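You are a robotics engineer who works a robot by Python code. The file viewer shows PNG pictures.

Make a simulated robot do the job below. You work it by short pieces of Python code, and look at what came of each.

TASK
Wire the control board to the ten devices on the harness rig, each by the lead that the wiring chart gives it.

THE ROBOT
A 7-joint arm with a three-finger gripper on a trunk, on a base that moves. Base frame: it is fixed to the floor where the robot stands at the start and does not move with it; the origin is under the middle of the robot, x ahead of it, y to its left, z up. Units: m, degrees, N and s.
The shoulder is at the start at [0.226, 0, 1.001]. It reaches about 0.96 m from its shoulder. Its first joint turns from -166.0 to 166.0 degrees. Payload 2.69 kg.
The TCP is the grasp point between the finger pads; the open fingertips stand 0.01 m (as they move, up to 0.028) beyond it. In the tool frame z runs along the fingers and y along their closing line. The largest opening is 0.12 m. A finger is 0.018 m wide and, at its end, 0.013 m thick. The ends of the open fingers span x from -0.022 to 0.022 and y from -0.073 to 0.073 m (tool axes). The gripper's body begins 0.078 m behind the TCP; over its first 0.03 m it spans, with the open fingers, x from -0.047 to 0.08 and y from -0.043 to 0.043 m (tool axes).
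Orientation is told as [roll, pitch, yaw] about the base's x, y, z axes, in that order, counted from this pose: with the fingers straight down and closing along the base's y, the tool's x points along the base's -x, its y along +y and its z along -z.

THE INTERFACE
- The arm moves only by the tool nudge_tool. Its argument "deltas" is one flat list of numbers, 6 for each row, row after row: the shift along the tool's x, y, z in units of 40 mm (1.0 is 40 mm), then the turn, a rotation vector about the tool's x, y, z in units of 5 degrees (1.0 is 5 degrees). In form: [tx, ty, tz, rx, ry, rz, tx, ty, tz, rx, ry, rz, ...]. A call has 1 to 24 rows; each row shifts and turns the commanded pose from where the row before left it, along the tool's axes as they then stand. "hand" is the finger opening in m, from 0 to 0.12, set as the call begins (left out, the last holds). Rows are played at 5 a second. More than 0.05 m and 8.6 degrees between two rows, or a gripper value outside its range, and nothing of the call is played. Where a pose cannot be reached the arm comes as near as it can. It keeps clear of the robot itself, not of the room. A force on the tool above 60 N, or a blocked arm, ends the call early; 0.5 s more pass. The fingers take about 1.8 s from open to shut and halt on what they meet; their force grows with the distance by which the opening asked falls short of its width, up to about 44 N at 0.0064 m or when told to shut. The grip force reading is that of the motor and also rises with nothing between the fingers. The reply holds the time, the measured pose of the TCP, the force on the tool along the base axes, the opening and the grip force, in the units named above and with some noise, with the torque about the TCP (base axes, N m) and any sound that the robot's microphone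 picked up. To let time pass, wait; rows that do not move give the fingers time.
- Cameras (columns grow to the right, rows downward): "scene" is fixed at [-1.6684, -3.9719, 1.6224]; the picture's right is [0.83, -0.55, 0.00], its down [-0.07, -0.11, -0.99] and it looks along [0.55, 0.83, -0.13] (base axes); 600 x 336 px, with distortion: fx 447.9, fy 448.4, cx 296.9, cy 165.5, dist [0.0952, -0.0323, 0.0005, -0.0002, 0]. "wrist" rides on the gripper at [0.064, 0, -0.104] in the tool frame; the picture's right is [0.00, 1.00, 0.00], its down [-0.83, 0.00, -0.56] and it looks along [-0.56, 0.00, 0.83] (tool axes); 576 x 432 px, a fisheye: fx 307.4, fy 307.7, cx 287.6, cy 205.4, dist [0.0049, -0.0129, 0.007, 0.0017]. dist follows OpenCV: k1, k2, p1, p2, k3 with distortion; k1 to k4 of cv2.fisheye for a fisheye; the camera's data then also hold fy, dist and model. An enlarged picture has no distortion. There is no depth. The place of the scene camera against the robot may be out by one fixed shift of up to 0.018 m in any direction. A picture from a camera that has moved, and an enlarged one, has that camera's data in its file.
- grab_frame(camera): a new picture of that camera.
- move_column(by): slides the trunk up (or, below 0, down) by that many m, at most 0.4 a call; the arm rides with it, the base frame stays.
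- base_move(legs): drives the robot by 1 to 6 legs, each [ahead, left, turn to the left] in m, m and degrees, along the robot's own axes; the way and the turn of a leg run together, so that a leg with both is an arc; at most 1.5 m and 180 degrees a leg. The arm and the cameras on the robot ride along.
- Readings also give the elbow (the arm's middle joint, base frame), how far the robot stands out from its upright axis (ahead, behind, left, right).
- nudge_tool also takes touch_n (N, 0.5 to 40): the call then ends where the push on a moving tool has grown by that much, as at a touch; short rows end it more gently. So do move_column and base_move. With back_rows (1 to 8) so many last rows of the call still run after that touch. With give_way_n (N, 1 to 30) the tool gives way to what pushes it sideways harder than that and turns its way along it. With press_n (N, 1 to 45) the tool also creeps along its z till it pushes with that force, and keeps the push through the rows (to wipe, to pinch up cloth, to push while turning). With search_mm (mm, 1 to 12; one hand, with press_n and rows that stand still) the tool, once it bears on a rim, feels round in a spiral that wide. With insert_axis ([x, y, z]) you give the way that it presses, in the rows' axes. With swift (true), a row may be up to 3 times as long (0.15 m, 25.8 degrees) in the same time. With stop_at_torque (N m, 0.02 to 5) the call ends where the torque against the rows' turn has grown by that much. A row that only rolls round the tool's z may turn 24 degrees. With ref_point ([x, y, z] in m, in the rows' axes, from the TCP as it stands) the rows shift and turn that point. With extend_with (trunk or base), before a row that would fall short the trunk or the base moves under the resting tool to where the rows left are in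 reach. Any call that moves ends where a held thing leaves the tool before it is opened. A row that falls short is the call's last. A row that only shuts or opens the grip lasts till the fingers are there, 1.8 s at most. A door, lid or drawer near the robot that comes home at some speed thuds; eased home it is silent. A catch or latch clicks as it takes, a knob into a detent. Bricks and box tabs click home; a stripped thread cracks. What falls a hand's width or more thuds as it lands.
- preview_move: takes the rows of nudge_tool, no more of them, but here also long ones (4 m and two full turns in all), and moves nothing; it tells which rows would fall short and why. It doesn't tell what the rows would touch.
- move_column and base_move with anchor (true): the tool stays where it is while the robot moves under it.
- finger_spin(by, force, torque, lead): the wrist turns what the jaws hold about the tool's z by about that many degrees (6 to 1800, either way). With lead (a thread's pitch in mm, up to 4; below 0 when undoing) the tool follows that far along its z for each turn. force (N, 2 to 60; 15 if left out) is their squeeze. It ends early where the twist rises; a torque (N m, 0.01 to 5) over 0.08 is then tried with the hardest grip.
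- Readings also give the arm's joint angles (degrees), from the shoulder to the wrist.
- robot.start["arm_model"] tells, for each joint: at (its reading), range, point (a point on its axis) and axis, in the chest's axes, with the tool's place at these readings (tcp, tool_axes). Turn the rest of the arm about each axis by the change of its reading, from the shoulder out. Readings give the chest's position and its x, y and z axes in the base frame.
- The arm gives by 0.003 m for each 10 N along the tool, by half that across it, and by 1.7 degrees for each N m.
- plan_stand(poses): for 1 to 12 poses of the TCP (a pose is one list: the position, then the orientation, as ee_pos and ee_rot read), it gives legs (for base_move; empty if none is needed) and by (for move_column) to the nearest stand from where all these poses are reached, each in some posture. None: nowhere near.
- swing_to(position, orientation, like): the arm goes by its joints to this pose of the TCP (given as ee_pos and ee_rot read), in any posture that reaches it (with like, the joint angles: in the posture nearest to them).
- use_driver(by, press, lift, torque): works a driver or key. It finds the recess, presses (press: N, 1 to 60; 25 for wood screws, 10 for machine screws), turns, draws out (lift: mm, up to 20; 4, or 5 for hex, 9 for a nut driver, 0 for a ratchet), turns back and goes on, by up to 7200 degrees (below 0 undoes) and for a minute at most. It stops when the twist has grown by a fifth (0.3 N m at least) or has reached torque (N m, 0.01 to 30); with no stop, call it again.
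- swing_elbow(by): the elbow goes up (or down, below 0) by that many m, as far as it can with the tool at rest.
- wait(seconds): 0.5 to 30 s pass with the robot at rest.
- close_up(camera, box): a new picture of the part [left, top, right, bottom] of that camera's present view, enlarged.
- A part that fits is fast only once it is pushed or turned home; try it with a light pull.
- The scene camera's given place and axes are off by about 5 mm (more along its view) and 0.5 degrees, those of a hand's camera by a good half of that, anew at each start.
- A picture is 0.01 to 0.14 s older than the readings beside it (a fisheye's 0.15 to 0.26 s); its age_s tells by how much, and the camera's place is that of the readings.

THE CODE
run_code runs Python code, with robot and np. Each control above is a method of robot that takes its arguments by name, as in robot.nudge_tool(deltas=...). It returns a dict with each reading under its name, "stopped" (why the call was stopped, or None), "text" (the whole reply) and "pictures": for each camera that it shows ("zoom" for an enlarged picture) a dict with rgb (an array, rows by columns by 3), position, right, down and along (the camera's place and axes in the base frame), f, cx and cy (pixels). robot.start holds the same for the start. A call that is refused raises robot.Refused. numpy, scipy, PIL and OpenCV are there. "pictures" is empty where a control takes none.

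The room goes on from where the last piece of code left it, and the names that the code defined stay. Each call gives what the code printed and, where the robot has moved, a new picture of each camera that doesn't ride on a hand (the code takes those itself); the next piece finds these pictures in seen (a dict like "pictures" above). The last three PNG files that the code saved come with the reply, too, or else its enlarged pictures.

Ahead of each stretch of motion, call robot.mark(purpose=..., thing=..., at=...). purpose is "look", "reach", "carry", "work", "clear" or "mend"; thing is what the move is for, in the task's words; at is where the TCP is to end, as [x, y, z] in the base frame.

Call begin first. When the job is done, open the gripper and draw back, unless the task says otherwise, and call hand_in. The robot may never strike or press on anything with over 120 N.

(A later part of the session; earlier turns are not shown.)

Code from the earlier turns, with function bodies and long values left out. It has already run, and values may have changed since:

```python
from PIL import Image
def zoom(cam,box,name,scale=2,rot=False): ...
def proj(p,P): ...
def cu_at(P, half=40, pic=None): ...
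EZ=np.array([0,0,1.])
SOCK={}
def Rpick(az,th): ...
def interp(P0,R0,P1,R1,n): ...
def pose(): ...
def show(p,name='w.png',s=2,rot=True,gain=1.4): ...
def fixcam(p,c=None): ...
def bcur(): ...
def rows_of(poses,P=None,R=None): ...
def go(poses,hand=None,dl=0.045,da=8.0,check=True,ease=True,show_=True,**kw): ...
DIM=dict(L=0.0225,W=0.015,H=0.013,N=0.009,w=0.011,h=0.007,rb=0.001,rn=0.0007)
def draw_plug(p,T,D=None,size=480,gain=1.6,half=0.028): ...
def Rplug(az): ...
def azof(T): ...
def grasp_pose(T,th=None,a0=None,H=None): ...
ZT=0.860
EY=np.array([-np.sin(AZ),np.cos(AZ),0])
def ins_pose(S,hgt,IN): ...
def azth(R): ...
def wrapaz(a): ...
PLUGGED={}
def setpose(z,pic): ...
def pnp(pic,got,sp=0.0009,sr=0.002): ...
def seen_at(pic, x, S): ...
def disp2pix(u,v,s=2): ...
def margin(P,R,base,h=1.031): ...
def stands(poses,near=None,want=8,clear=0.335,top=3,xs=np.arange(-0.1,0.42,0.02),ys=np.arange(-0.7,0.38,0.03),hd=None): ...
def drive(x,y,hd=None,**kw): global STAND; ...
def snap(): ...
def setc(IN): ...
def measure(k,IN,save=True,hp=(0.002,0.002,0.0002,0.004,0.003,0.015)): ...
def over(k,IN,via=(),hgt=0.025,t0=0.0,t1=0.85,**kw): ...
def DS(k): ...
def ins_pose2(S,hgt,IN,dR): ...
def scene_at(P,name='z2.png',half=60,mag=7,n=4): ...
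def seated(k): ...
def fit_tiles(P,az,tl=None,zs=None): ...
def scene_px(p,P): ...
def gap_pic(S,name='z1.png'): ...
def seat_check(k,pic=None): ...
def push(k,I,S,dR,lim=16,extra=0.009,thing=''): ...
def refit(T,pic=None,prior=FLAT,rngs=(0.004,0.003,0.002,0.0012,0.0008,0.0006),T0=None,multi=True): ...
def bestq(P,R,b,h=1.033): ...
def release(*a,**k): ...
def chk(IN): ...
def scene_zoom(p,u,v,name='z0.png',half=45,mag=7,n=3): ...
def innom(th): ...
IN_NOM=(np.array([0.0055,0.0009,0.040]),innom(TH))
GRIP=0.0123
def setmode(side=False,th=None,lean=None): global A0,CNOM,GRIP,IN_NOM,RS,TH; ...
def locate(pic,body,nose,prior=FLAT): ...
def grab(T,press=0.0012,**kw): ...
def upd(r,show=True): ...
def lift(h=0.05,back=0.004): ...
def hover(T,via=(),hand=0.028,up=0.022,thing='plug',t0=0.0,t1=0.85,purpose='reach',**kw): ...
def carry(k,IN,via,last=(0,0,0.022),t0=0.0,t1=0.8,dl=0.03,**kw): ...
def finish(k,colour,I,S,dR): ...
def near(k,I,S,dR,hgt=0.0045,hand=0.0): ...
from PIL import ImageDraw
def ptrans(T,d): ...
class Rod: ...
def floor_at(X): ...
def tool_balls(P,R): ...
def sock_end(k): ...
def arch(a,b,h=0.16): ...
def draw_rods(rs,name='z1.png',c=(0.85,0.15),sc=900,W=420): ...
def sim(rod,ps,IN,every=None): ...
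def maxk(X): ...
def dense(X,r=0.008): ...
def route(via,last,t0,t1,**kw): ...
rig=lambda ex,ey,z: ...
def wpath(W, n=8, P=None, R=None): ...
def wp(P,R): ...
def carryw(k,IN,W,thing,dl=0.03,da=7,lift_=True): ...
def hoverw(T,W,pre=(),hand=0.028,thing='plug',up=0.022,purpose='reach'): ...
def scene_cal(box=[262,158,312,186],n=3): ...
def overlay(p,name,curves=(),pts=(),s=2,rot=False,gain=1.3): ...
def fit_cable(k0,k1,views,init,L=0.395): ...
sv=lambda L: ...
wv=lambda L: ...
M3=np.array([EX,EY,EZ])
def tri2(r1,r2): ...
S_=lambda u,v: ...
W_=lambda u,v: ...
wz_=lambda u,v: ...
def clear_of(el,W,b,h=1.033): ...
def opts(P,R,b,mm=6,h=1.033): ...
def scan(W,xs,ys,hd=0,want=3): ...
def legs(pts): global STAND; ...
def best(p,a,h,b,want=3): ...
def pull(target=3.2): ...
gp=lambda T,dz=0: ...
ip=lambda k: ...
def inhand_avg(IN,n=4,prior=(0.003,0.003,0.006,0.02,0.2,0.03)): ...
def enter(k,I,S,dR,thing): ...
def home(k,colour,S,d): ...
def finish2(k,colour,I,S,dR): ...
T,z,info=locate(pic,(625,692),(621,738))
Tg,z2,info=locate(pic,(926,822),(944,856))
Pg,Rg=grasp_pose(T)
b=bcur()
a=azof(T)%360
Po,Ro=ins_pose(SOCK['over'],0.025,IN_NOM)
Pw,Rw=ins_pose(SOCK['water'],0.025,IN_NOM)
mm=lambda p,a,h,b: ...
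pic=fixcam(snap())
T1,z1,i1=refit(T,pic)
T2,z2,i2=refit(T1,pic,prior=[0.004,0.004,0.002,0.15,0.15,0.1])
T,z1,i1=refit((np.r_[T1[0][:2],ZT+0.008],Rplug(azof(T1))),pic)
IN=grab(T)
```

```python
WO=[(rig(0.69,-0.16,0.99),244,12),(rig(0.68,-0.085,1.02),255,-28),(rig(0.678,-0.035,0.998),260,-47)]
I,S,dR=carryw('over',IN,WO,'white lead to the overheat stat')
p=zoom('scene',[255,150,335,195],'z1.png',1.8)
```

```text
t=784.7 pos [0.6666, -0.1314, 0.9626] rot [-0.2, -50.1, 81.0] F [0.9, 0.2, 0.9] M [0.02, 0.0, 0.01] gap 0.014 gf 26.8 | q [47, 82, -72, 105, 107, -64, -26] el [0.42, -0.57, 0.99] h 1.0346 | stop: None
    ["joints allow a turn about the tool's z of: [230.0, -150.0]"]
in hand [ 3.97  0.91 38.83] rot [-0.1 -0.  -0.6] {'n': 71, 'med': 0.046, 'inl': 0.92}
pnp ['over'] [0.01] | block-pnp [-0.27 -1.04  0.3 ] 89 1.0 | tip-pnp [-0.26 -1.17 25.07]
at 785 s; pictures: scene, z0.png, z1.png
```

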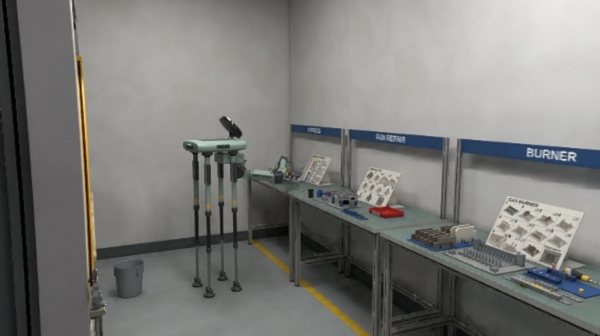

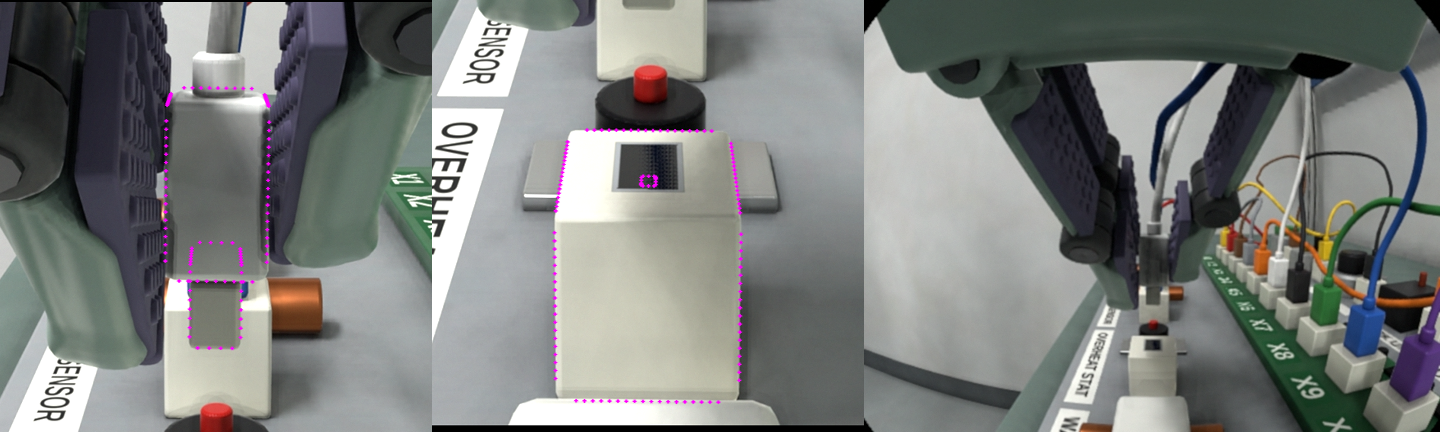

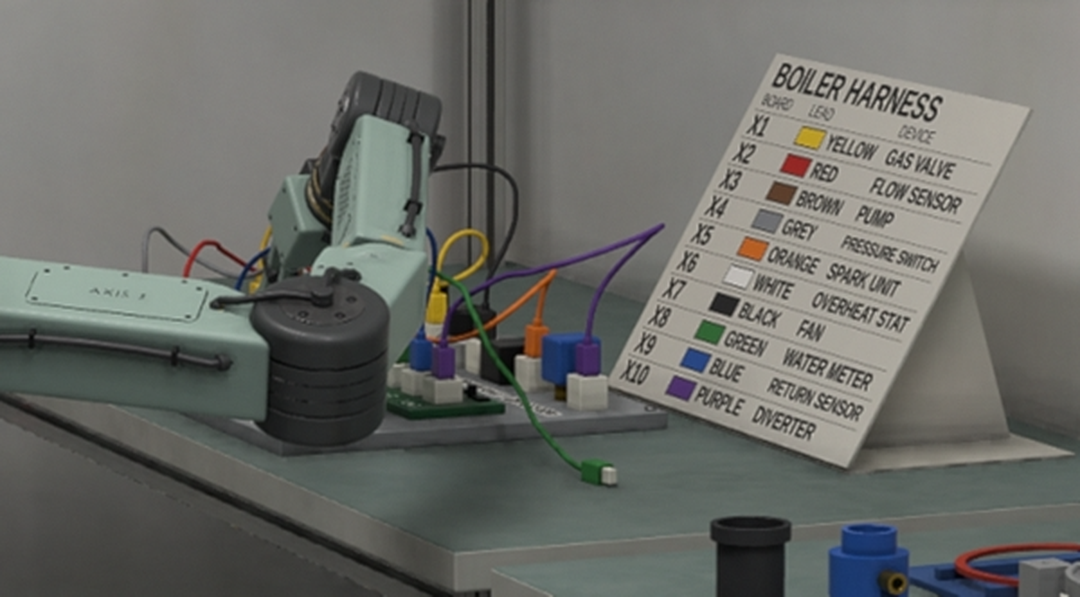

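```python
ok,I,S,dR=finish2('over','white',I,S,dR);print(ok)
```

```text
in hand [ 3.93  0.97 38.75] rot [-0.1 -0.  -0.6] {'n': 72, 'med': 0.051, 'inl': 0.85}
pnp [] None | block-pnp [0.21 0.12 0.65] 55 1.0 | tip-pnp [0.51 1.1  3.93]
t=789.3 pos [0.6648, -0.1308, 0.9349] rot [-1.2, -50.3, 81.1] F [0.0, 0.4, 0.4] M [0.0, 0.0, -0.06] gap 0.014 gf 26.9 | q [48, 79, -74, 107, 104, -62, -26] el [0.41, -0.57, 0.97] h 1.0345 | stop: stopped in row 8: the force on the tool changed by as much as was asked; the commanded pose now lies on the row's line, as far along as the tool got
    ["joints allow a turn about the tool's z of: [230.0, -140.0]", "stopped in row 8: the force on the tool changed by as much as was asked; the commanded pose now lies on the row's line, as far along as the tool got"]
depth 3.6
t=792.4 pos [0.6656, -0.1312, 0.929] rot [-1.3, -51.4, 81.6] F [-4.2, -0.3, 1.9] M [0.04, 0.06, 0.04] gap 0.014 gf 26.8 | q [48, 77, -74, 107, 103, -62, -28] el [0.41, -0.57, 0.96] h 1.0345 | stop: stopped in row 13: the force on the tool changed by as much as was asked; the commanded pose now lies on the row's line, as far along as the tool got
    ['mean force: [-2.24, 0.71, 14.34]', "joints allow a turn about the tool's z of: [230.0, -140.0]", 'heard: snap', "stopped in row 13: the force on the tool changed by as much as was asked; the commanded pose now lies on the row's line, as far along as the tool got"]
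depth 9.5
pull 2.0 N after 1.8 mm []
True
at 794 s; pictures: scene, z0.png, z1.png
```

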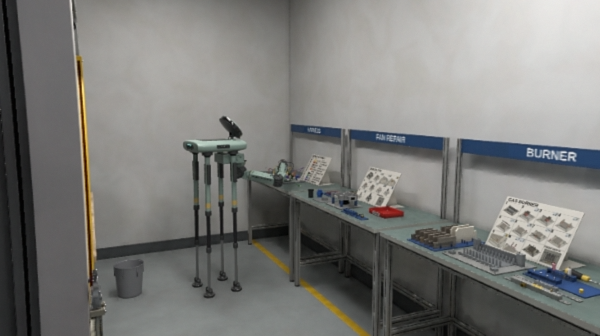

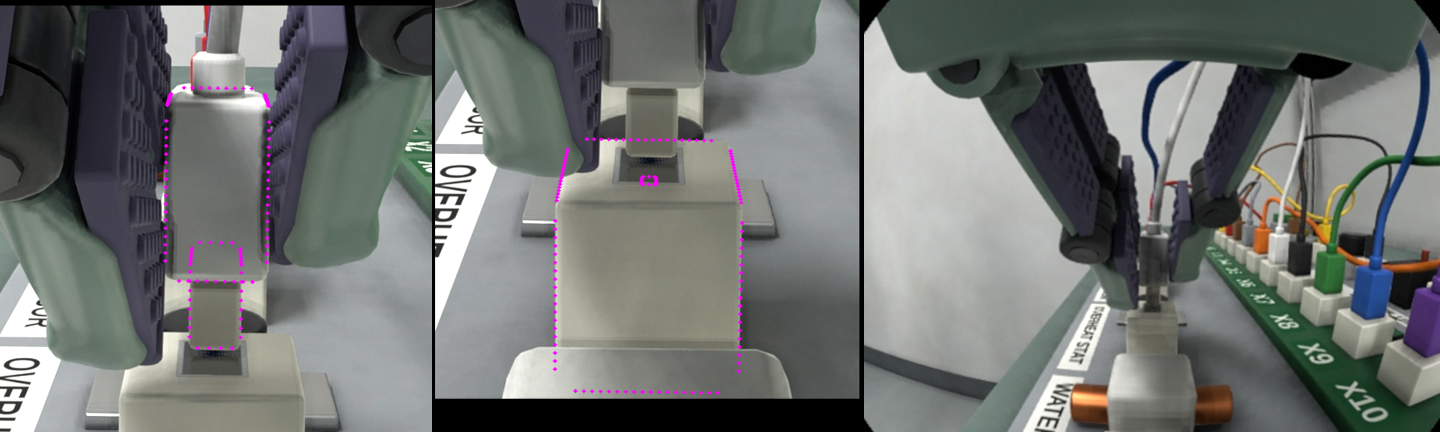

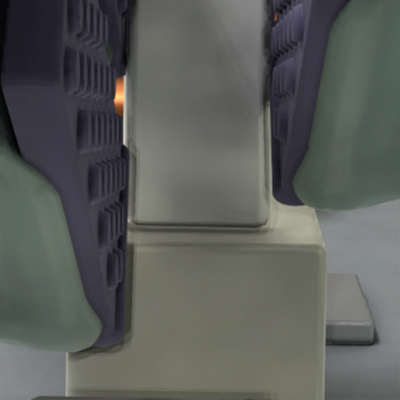

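```python
P1,R1=release(hand=0.02)
r=go([(P1,R1)],dl=0.03,show_=False)
try:
    a=seat_check('over');Image.fromarray(a).save('z1.png')
except Exception as e: print(e)
DIM['W']=0.0132;DIM['w']=0.007
try:
    T=hoverw(Tg,[(rig(0.69,-0.12,1.0),261,-38),(rig(0.75,-0.23,1.02),264,0)],thing='green lead, second plug',hand=0.026)
except AssertionError as e: print('!!',e)
```

```text
over plug-block mm [-0.   -0.11  0.16] tilt [ 0.1  0.4 -1.8] 0.98 0.78
t=798.5 pos [0.7332, -0.4269, 0.9189] rot [-0.2, 39.8, 87.3] F [0.0, -0.6, 0.5] M [0.0, -0.03, 0.01] gap 0.0262 gf 0.0 | q [34, 109, -103, 80, 82, -109, -47] el [0.45, -0.49, 1.14] h 1.0337 | stop: None
    ["joints allow a turn about the tool's z of: [220.0, -120.0]"]
plug [ 0.7321 -0.4557  0.8692] az -92.6 tilt [0.2 0.2] {'n': 108, 'med': 0.052, 'inl': 0.85}
!! poor fit
at 799 s; pictures: scene, z1.png, z0.png
```

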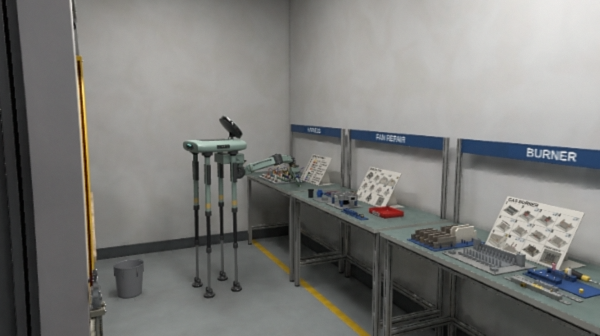

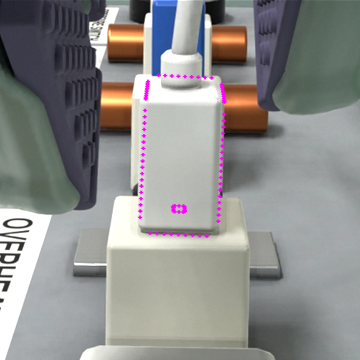

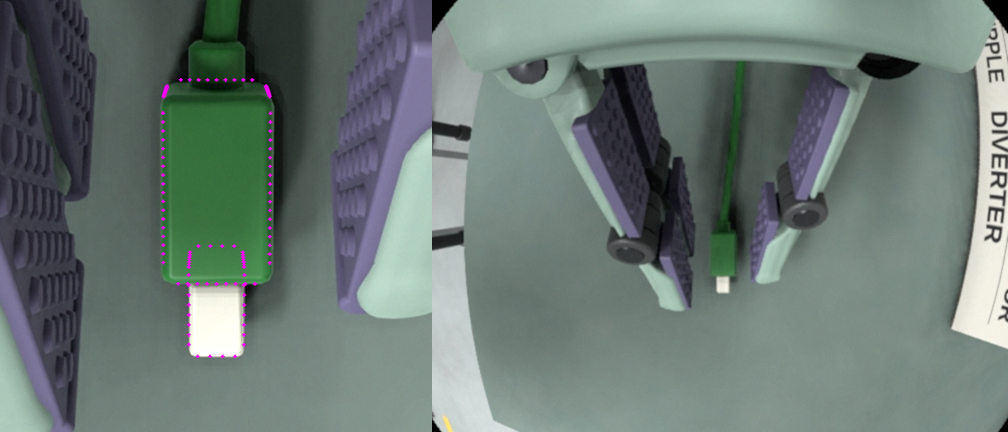

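```python
DIM['W']=0.0135;DIM['w']=0.0069;GRIP=0.0100
T,z1,i1=refit((np.array([0.7321,-0.4557,ZT+0.008]),Rplug(-92.6)))
assert i1['inl']>0.9
IN=grab(T)
```

```text
plug [ 0.7321 -0.456   0.8686] az -92.7 tilt [ 0.1 -0.1] {'n': 108, 'med': 0.063, 'inl': 0.94}
touch dz 0.1 stopped in row 11: t
t=803.1 pos [0.7358, -0.4281, 0.8953] rot [0.1, 40.2, 87.5] F [-0.2, 0.0, 1.9] M [-0.06, 0.07, 0.0] gap 0.0139 gf 24.8 | q [33, 106, -104, 80, 81, -109, -47] el [0.46, -0.49, 1.13] h 1.0337 | stop: None
    ['mean force: [-0.7, -0.13, 1.89]', "joints allow a turn about the tool's z of: [220.0, -120.0]"]
plug [ 0.7334 -0.4572  0.8683] az -93.8 tilt [ 0.4 -0.2] {'n': 72, 'med': 0.029, 'inl': 1.0}
in hand a,b,c [ 29.13  -1.08 -27.06] nom [ 28.7  -0.9 -27.6] rot [-0.1 -0.2 -1.2]
at 803 s; pictures: scene, z2.png
```

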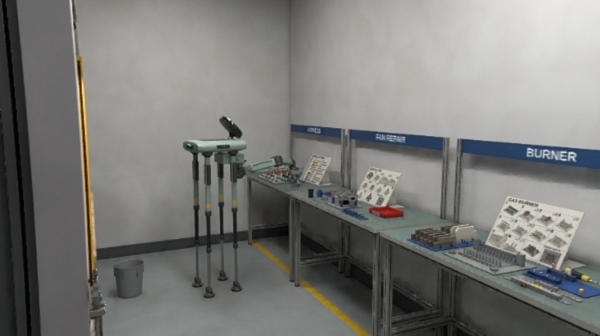

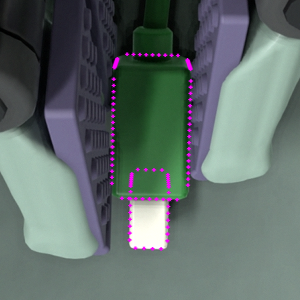

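```python
WW=[(rig(0.77,-0.25,0.99),266,12),(rig(0.715,-0.18,1.02),262,-28),(rig(0.68,-0.135,0.998),260.6,-47)]
I,S,dR=carryw('water',IN,WW,'green lead to the water meter')
p=zoom('scene',[255,150,335,195],'z1.png',1.8)
```

```text
t=807.9 pos [0.6508, -0.2258, 0.9638] rot [0.3, -49.7, 80.3] F [-0.2, 0.4, 0.0] M [0.01, -0.01, -0.03] gap 0.0139 gf 25.1 | q [58, 78, -68, 107, 112, -72, -33] el [0.37, -0.62, 0.97] h 1.0301 | stop: None
    ["joints allow a turn about the tool's z of: [240.0, -140.0]"]
in hand [ 4.8   1.07 39.54] rot [-0. -0. -1.] {'n': 72, 'med': 0.049, 'inl': 0.94}
pnp [] None | block-pnp [-0.99 -0.64 -0.08] 89 0.99 | tip-pnp [ 0.27  0.74 24.73]
at 808 s; pictures: scene, z0.png, z1.png
```

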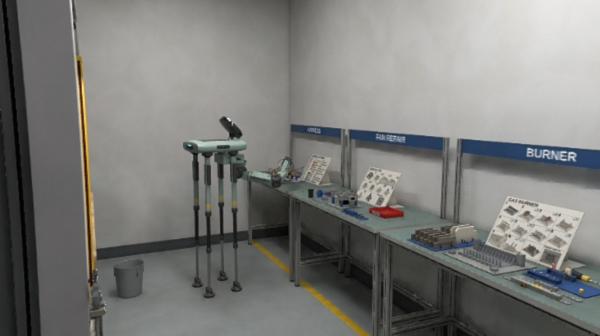

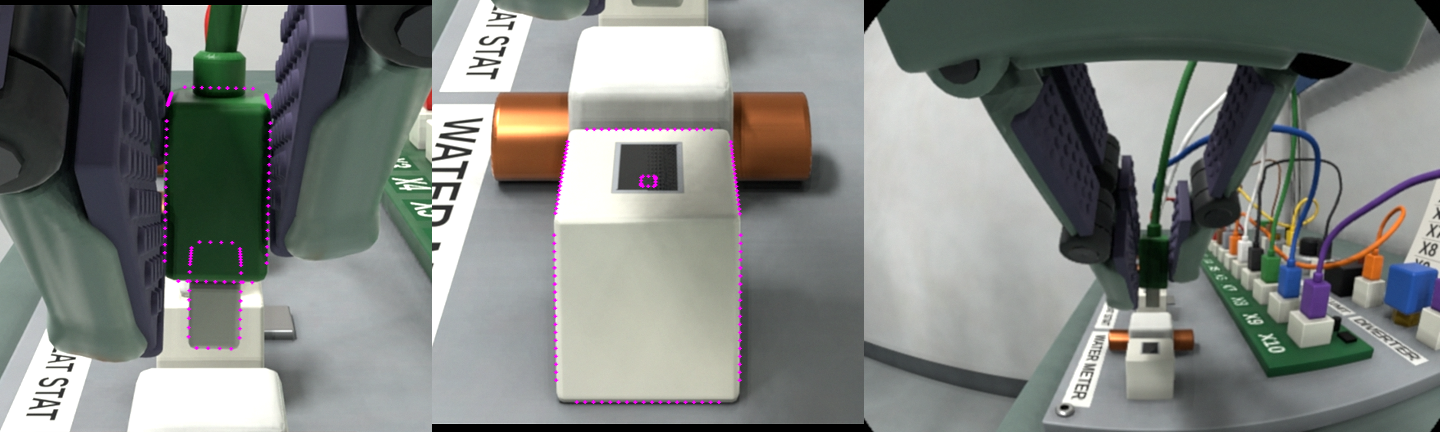

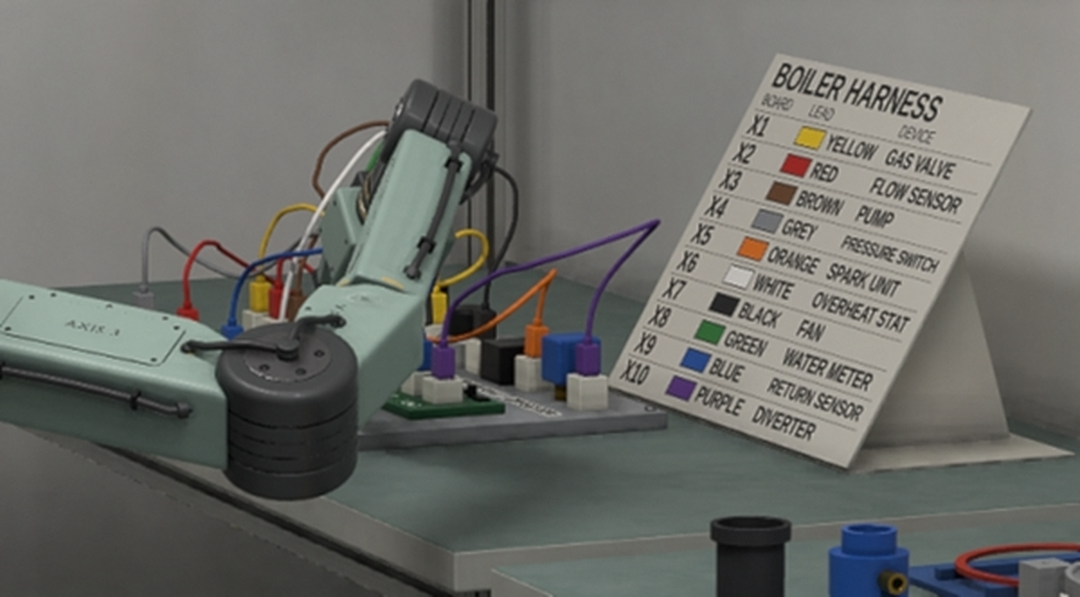

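```python
ok,I,S,dR=finish2('water','green',I,S,dR);print(ok)
```

```text
in hand [ 4.77  1.1  39.5 ] rot [-0.  -0.1 -1. ] {'n': 72, 'med': 0.052, 'inl': 1.0}
pnp [] None | block-pnp [ 0.64 -0.47  0.39] 59 1.0 | tip-pnp [0.34 0.25 4.16]
t=811.9 pos [0.649, -0.2282, 0.9378] rot [-1.5, -50.3, 81.9] F [1.7, 2.1, 0.1] M [0.12, -0.09, -0.04] gap 0.0139 gf 43.3 | q [59, 74, -69, 109, 109, -72, -35] el [0.36, -0.61, 0.95] h 1.0298 | stop: stopped in row 7: the force on the tool changed by as much as was asked; the commanded pose now lies on the row's line, as far along as the tool got
    ["joints allow a turn about the tool's z of: [240.0, -140.0]", "stopped in row 7: the force on the tool changed by as much as was asked; the commanded pose now lies on the row's line, as far along as the tool got"]
depth 1.6
ON THE RIM
False
at 812 s; pictures: scene, z0.png, z1.png
```

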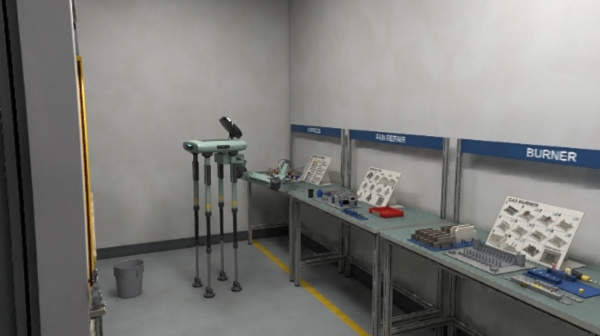

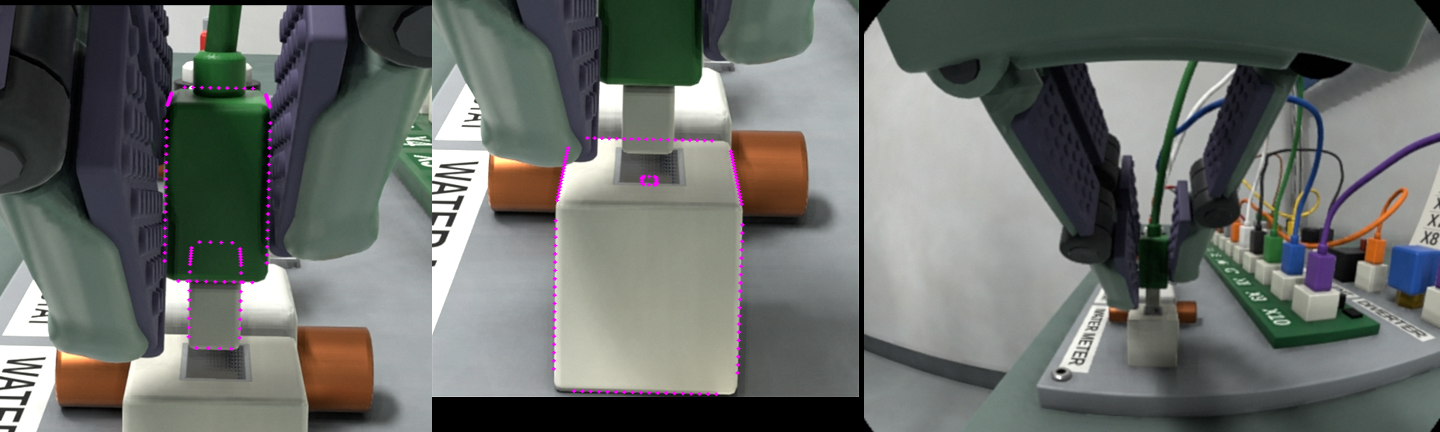

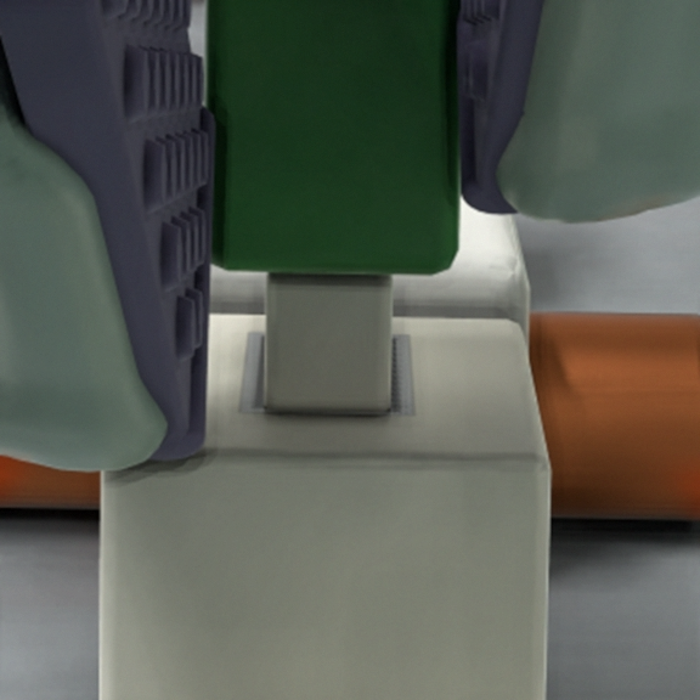

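```python
Pn,Rn=pose();Pa=Pn+0.0007*EY
r=upd(robot.nudge_tool(deltas=rows_of([(Pa,Rn)]+interp(Pa,Rn,Pa-0.016*EZ,Rn,12))+[0.]*12,touch_n=15))
print('moved down',(Pn[2]-r['ee_pos'][2])*1e3)
Image.fromarray(gap_pic(S)).resize((500,500)).save('z1.png')
ok='snap' in r['text']
if ok:
    PLUGGED['water']='green';f=pull()
print(ok,len(PLUGGED),PLUGGED)
```

```text
t=815.3 pos [0.6509, -0.2286, 0.9277] rot [-1.6, -51.5, 81.9] F [-1.3, 0.4, 3.4] M [0.07, 0.06, 0.03] gap 0.0139 gf 43.6 | q [60, 72, -70, 109, 108, -71, -36] el [0.35, -0.62, 0.93] h 1.0298 | stop: stopped in row 15: the force on the tool changed by as much as was asked; the commanded pose now lies on the row's line, as far along as the tool got
    ['mean force: [0.09, 1.21, 16.38]', "joints allow a turn about the tool's z of: [240.0, -140.0]", 'heard: snap', "stopped in row 15: the force on the tool changed by as much as was asked; the commanded pose now lies on the row's line, as far along as the tool got"]
moved down 10.099999999999998
pull 2.2 N after 2.4 mm []
True 20 {'pump': 'brown', 'X3': 'brown', 'spark': 'orange', 'X5': 'orange', 'X2': 'red', 'div': 'purple', 'X10': 'purple', 'X1': 'yellow', 'gas': 'yellow', 'X4': 'grey', 'flow': 'red', 'press': 'grey', 'X8': 'green', 'fan': 'black', 'X7': 'black', 'X9': 'blue', 'X6': 'white', 'return': 'blue', 'over': 'white', 'water': 'green'}
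at 817 s; pictures: scene, z1.png
```

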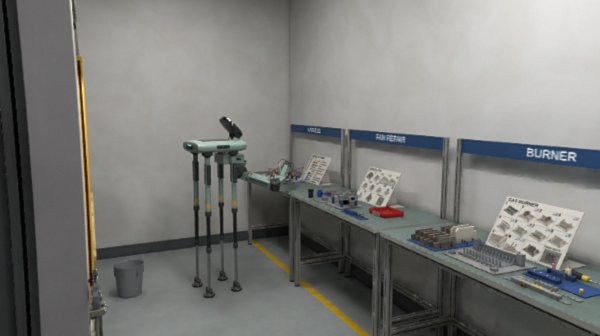

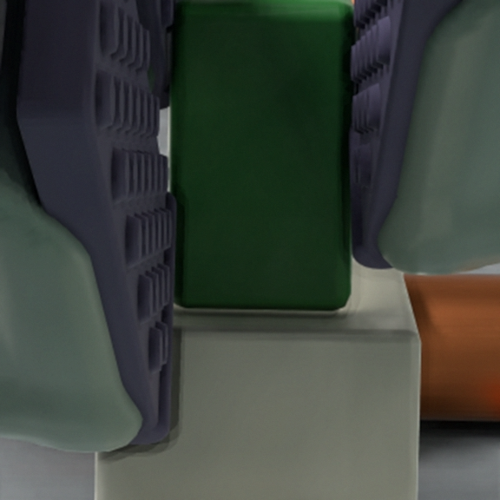

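```python
P1,R1=release(hand=0.02)
r=go([(P1,R1)],dl=0.03,show_=False)
a=seat_check('water');Image.fromarray(a).save('z1.png')
W=[(rig(0.645,-0.175,1.0),245,-47),(rig(0.55,-0.10,1.035),200,-40)]
ps=wpath(W);b=bcur();print([(lambda t:t[1] if t else None)(best(P_,*azth(R_),b,0)) for P_,R_ in ps[1::3]])
robot.mark(purpose='clear',thing='harness rig',at=W[-1][0].tolist())
r=go(ps,hand=0.11,dl=0.03,da=6)
r=upd(robot.wait(seconds=1.0))
pic=fixcam(snap());show(pic)
sp=scene_cal([260,156,314,187]);Image.fromarray(np.clip(sp['rgb']*1.3,0,255).astype(np.uint8)).resize((1500,830),Image.LANCZOS).save('z2.png')
```

```text
water plug-block mm [-0.03 -0.51 -0.31] tilt [ 0.1  1.4 -0.2] 0.97 1.0
[34, 26, 18, 11, 7]
t=821.0 pos [0.5262, -0.1875, 1.0379] rot [-0.2, -40.1, 19.8] F [0.3, -0.5, -0.6] M [0.03, 0.01, 0.01] gap 0.1098 gf 0.0 | q [59, 112, -57, 140, 91, -78, 72] el [0.35, -0.6, 1.18] h 1.0313 | stop: None
    ["joints allow a turn about the tool's z of: [100.0, -240.0]"]
t=822.0 pos [0.5265, -0.1878, 1.0377] rot [-0.1, -40.1, 19.9] F [0.2, 0.4, 0.0] M [-0.03, -0.01, 0.02] gap 0.1098 gf 0.0 | q [59, 112, -57, 140, 91, -78, 72] el [0.35, -0.6, 1.18] h 1.0313 | stop: None
    ['mean force: [-0.16, -0.02, 0.01]']
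at 822 s; pictures: scene, z1.png, w.png, z2.png
```

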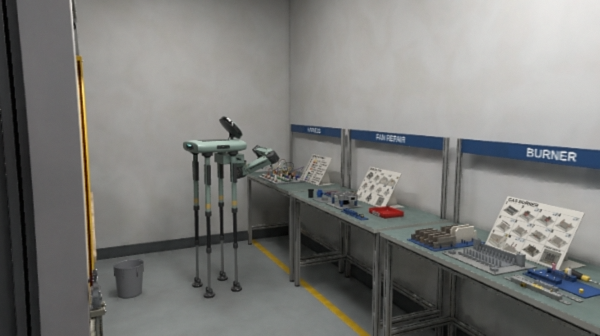

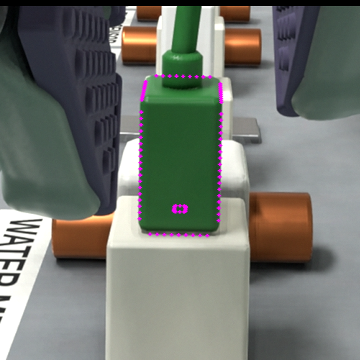

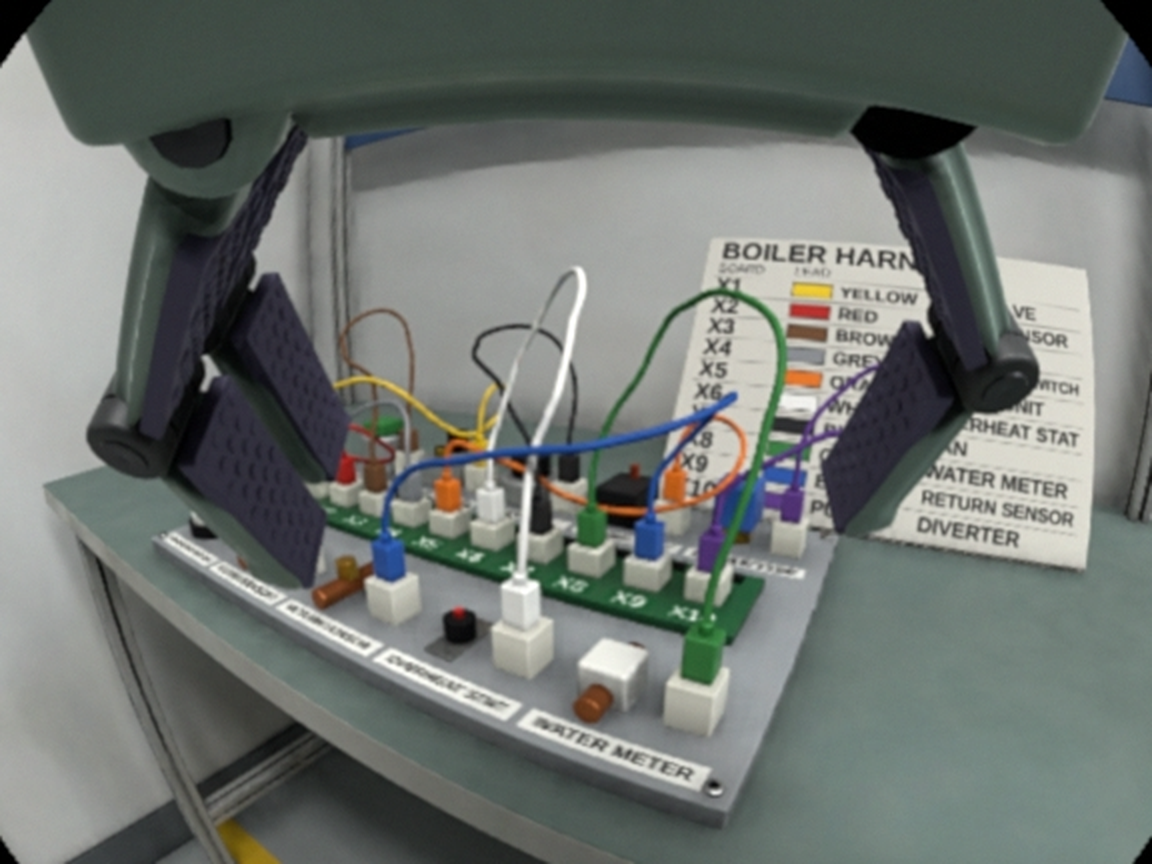

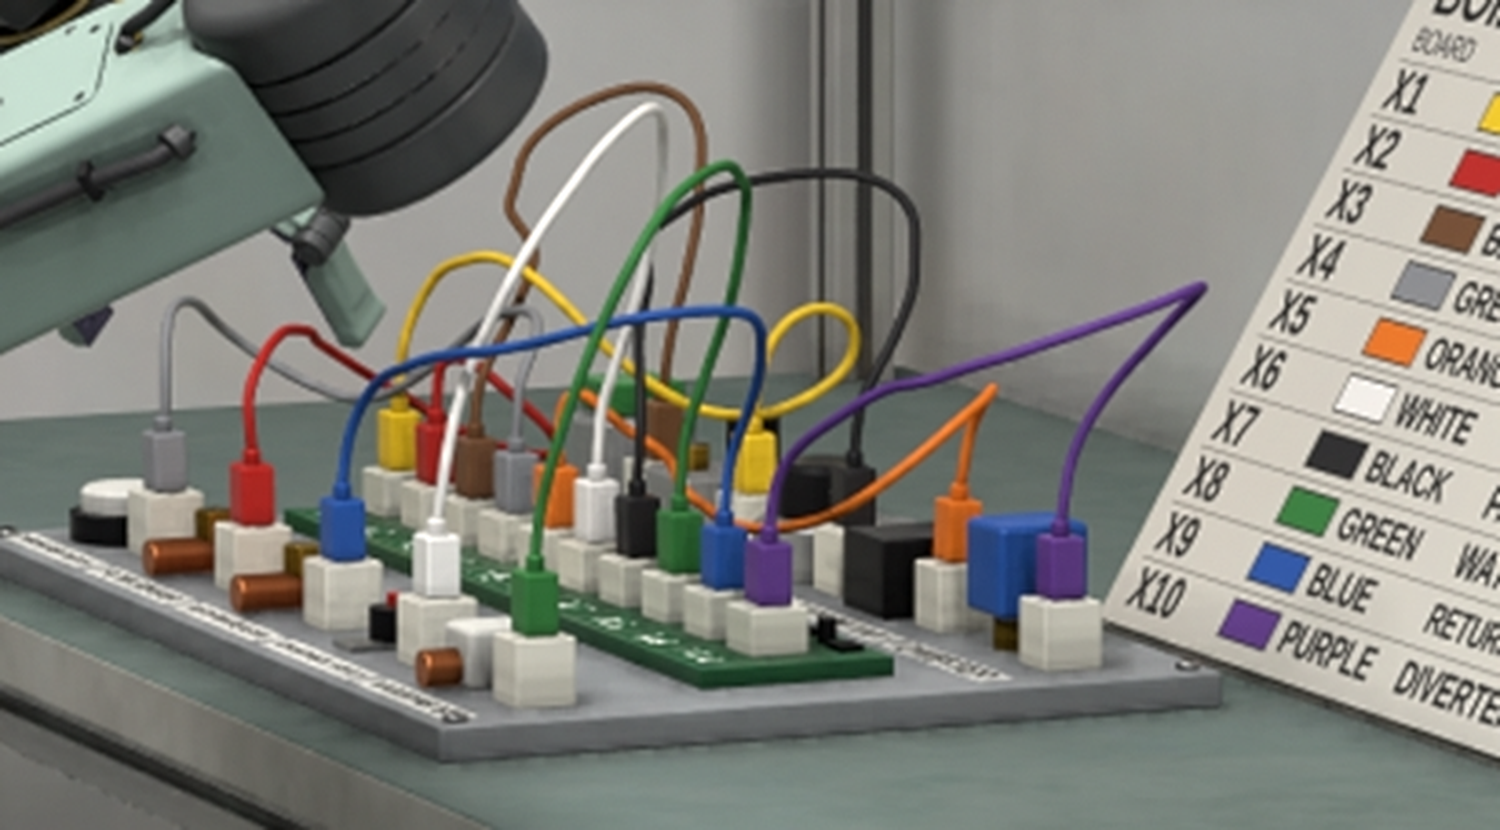

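```python
order=['X%d'%i for i in range(1,11)]+['pump','gas','fan','spark','div','press','flow','return','over','water']
pic=fixcam(snap());tiles=[];st=[]
for k in order:
    c=SOCK[k]+0.008*EZ;d=np.linalg.norm(c-pic['position'])
    zs=[setpose(cu_at(c,float(np.clip(307*0.04/d,25,70)),pic),pic) for _ in range(2)];z=zs[0];av=np.mean([q['rgb'].astype(float) for q in zs],0)
    u,v=proj(z,c)[0];h=z['f']*0.03/d
    im=Image.fromarray(np.clip(av*1.4,0,255).astype(np.uint8)).crop((int(u-h),int(v-h),int(u+h),int(v+h))).rotate(180).resize((300,300),Image.LANCZOS)
    ImageDraw.Draw(im).text((4,4),k+' '+PLUGGED[k],fill='magenta');tiles.append(np.array(im))
Image.fromarray(np.vstack([np.hstack(tiles[i:i+5]) for i in range(0,20,5)])).save('z0.png')
a=scene_cal([262,167,284,179.3],n=5);Image.fromarray(np.clip(a['rgb']*1.3,0,255).astype(np.uint8)).resize((1500,830),Image.LANCZOS).save('z1.png')
a=scene_cal([296,150,340,186],n=3);Image.fromarray(np.clip(a['rgb']*1.3,0,255).astype(np.uint8)).resize((1200,664),Image.LANCZOS).save('z2.png')
```

```text
at 822 s; pictures: z0.png, z1.png, z2.png
```

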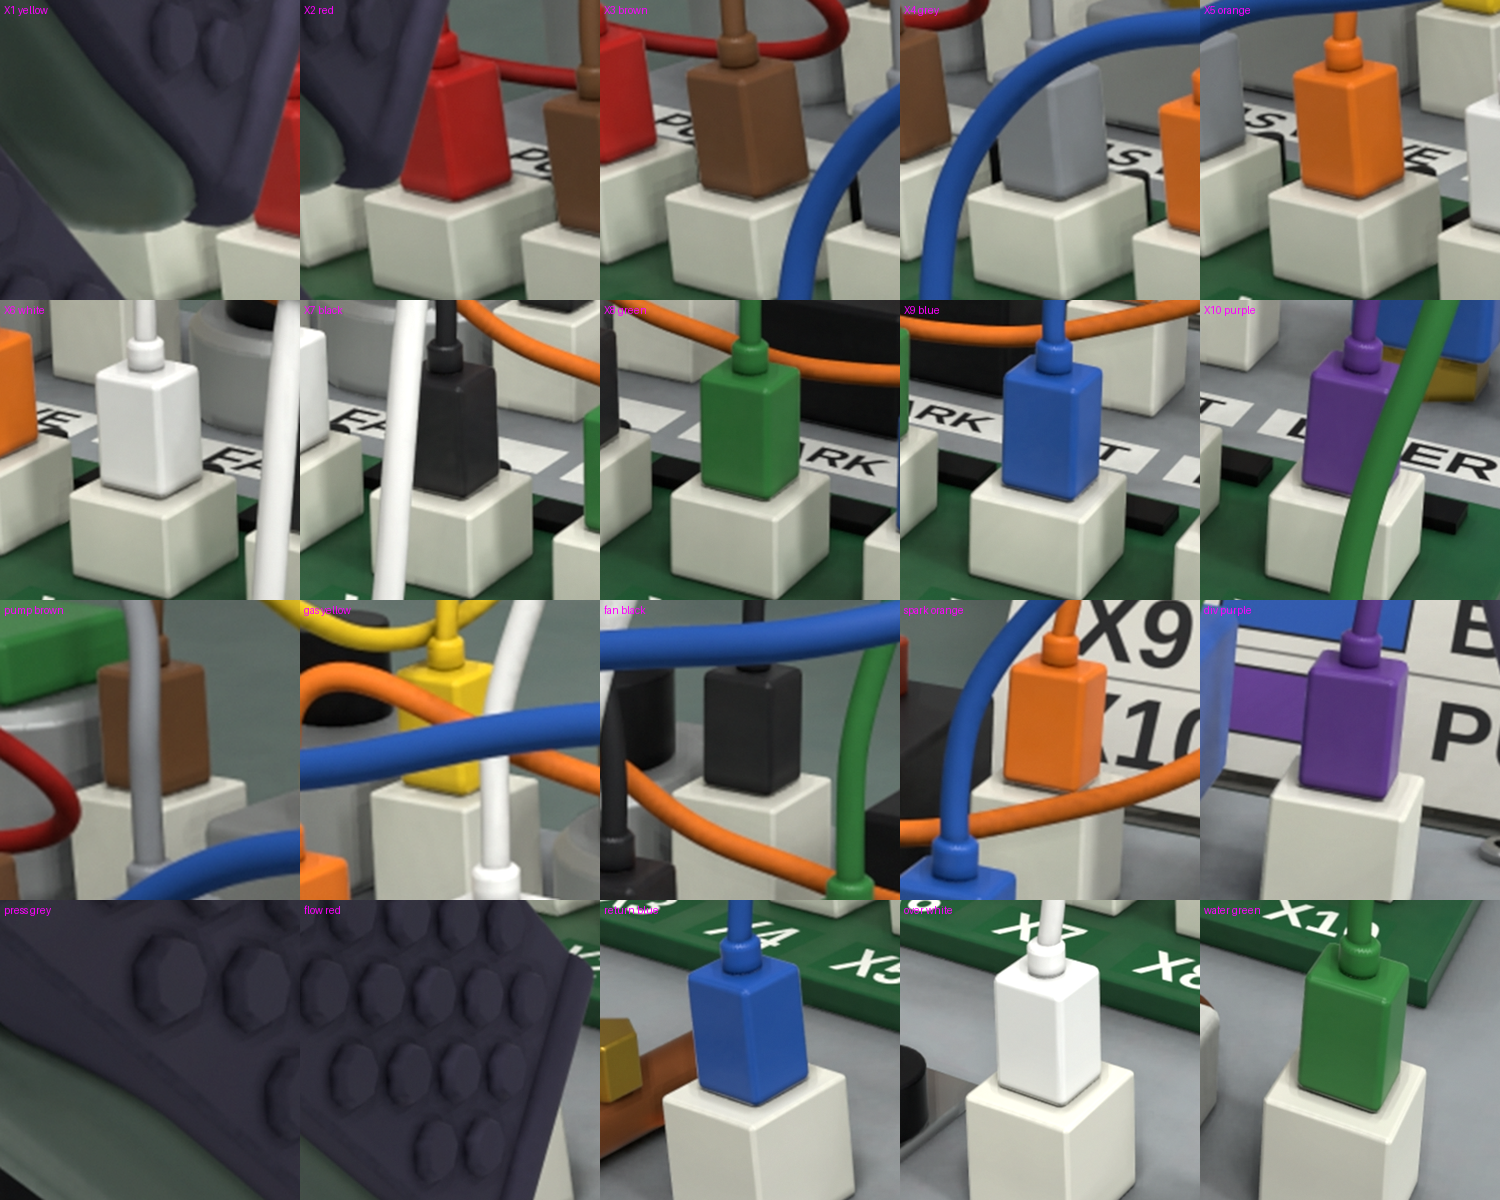

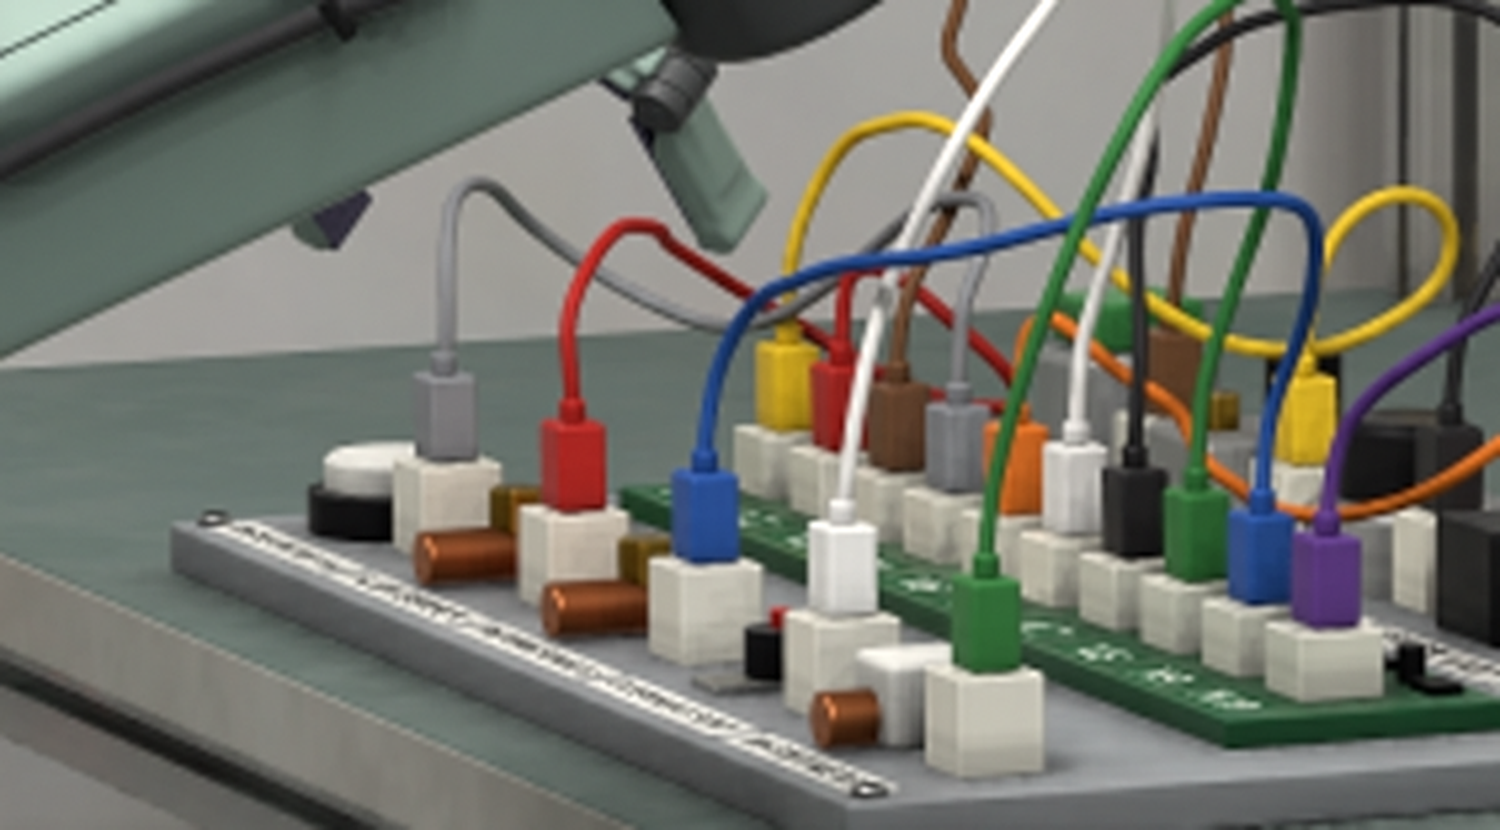

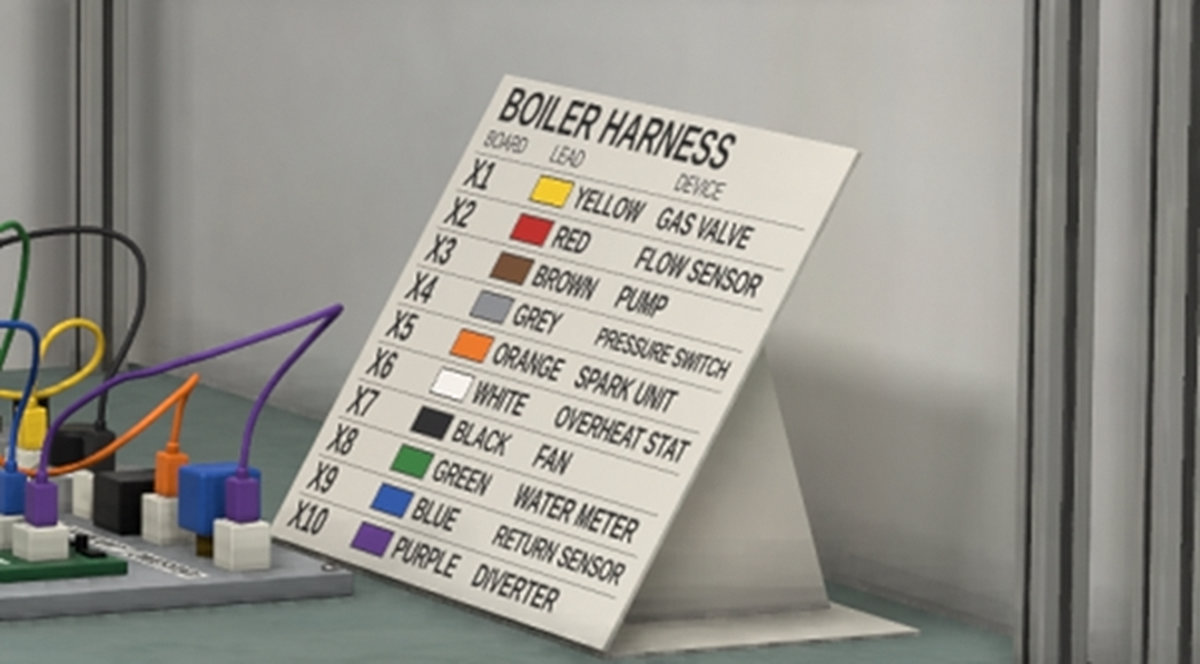

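Request:
hand_in()

```text
Handed in.
```

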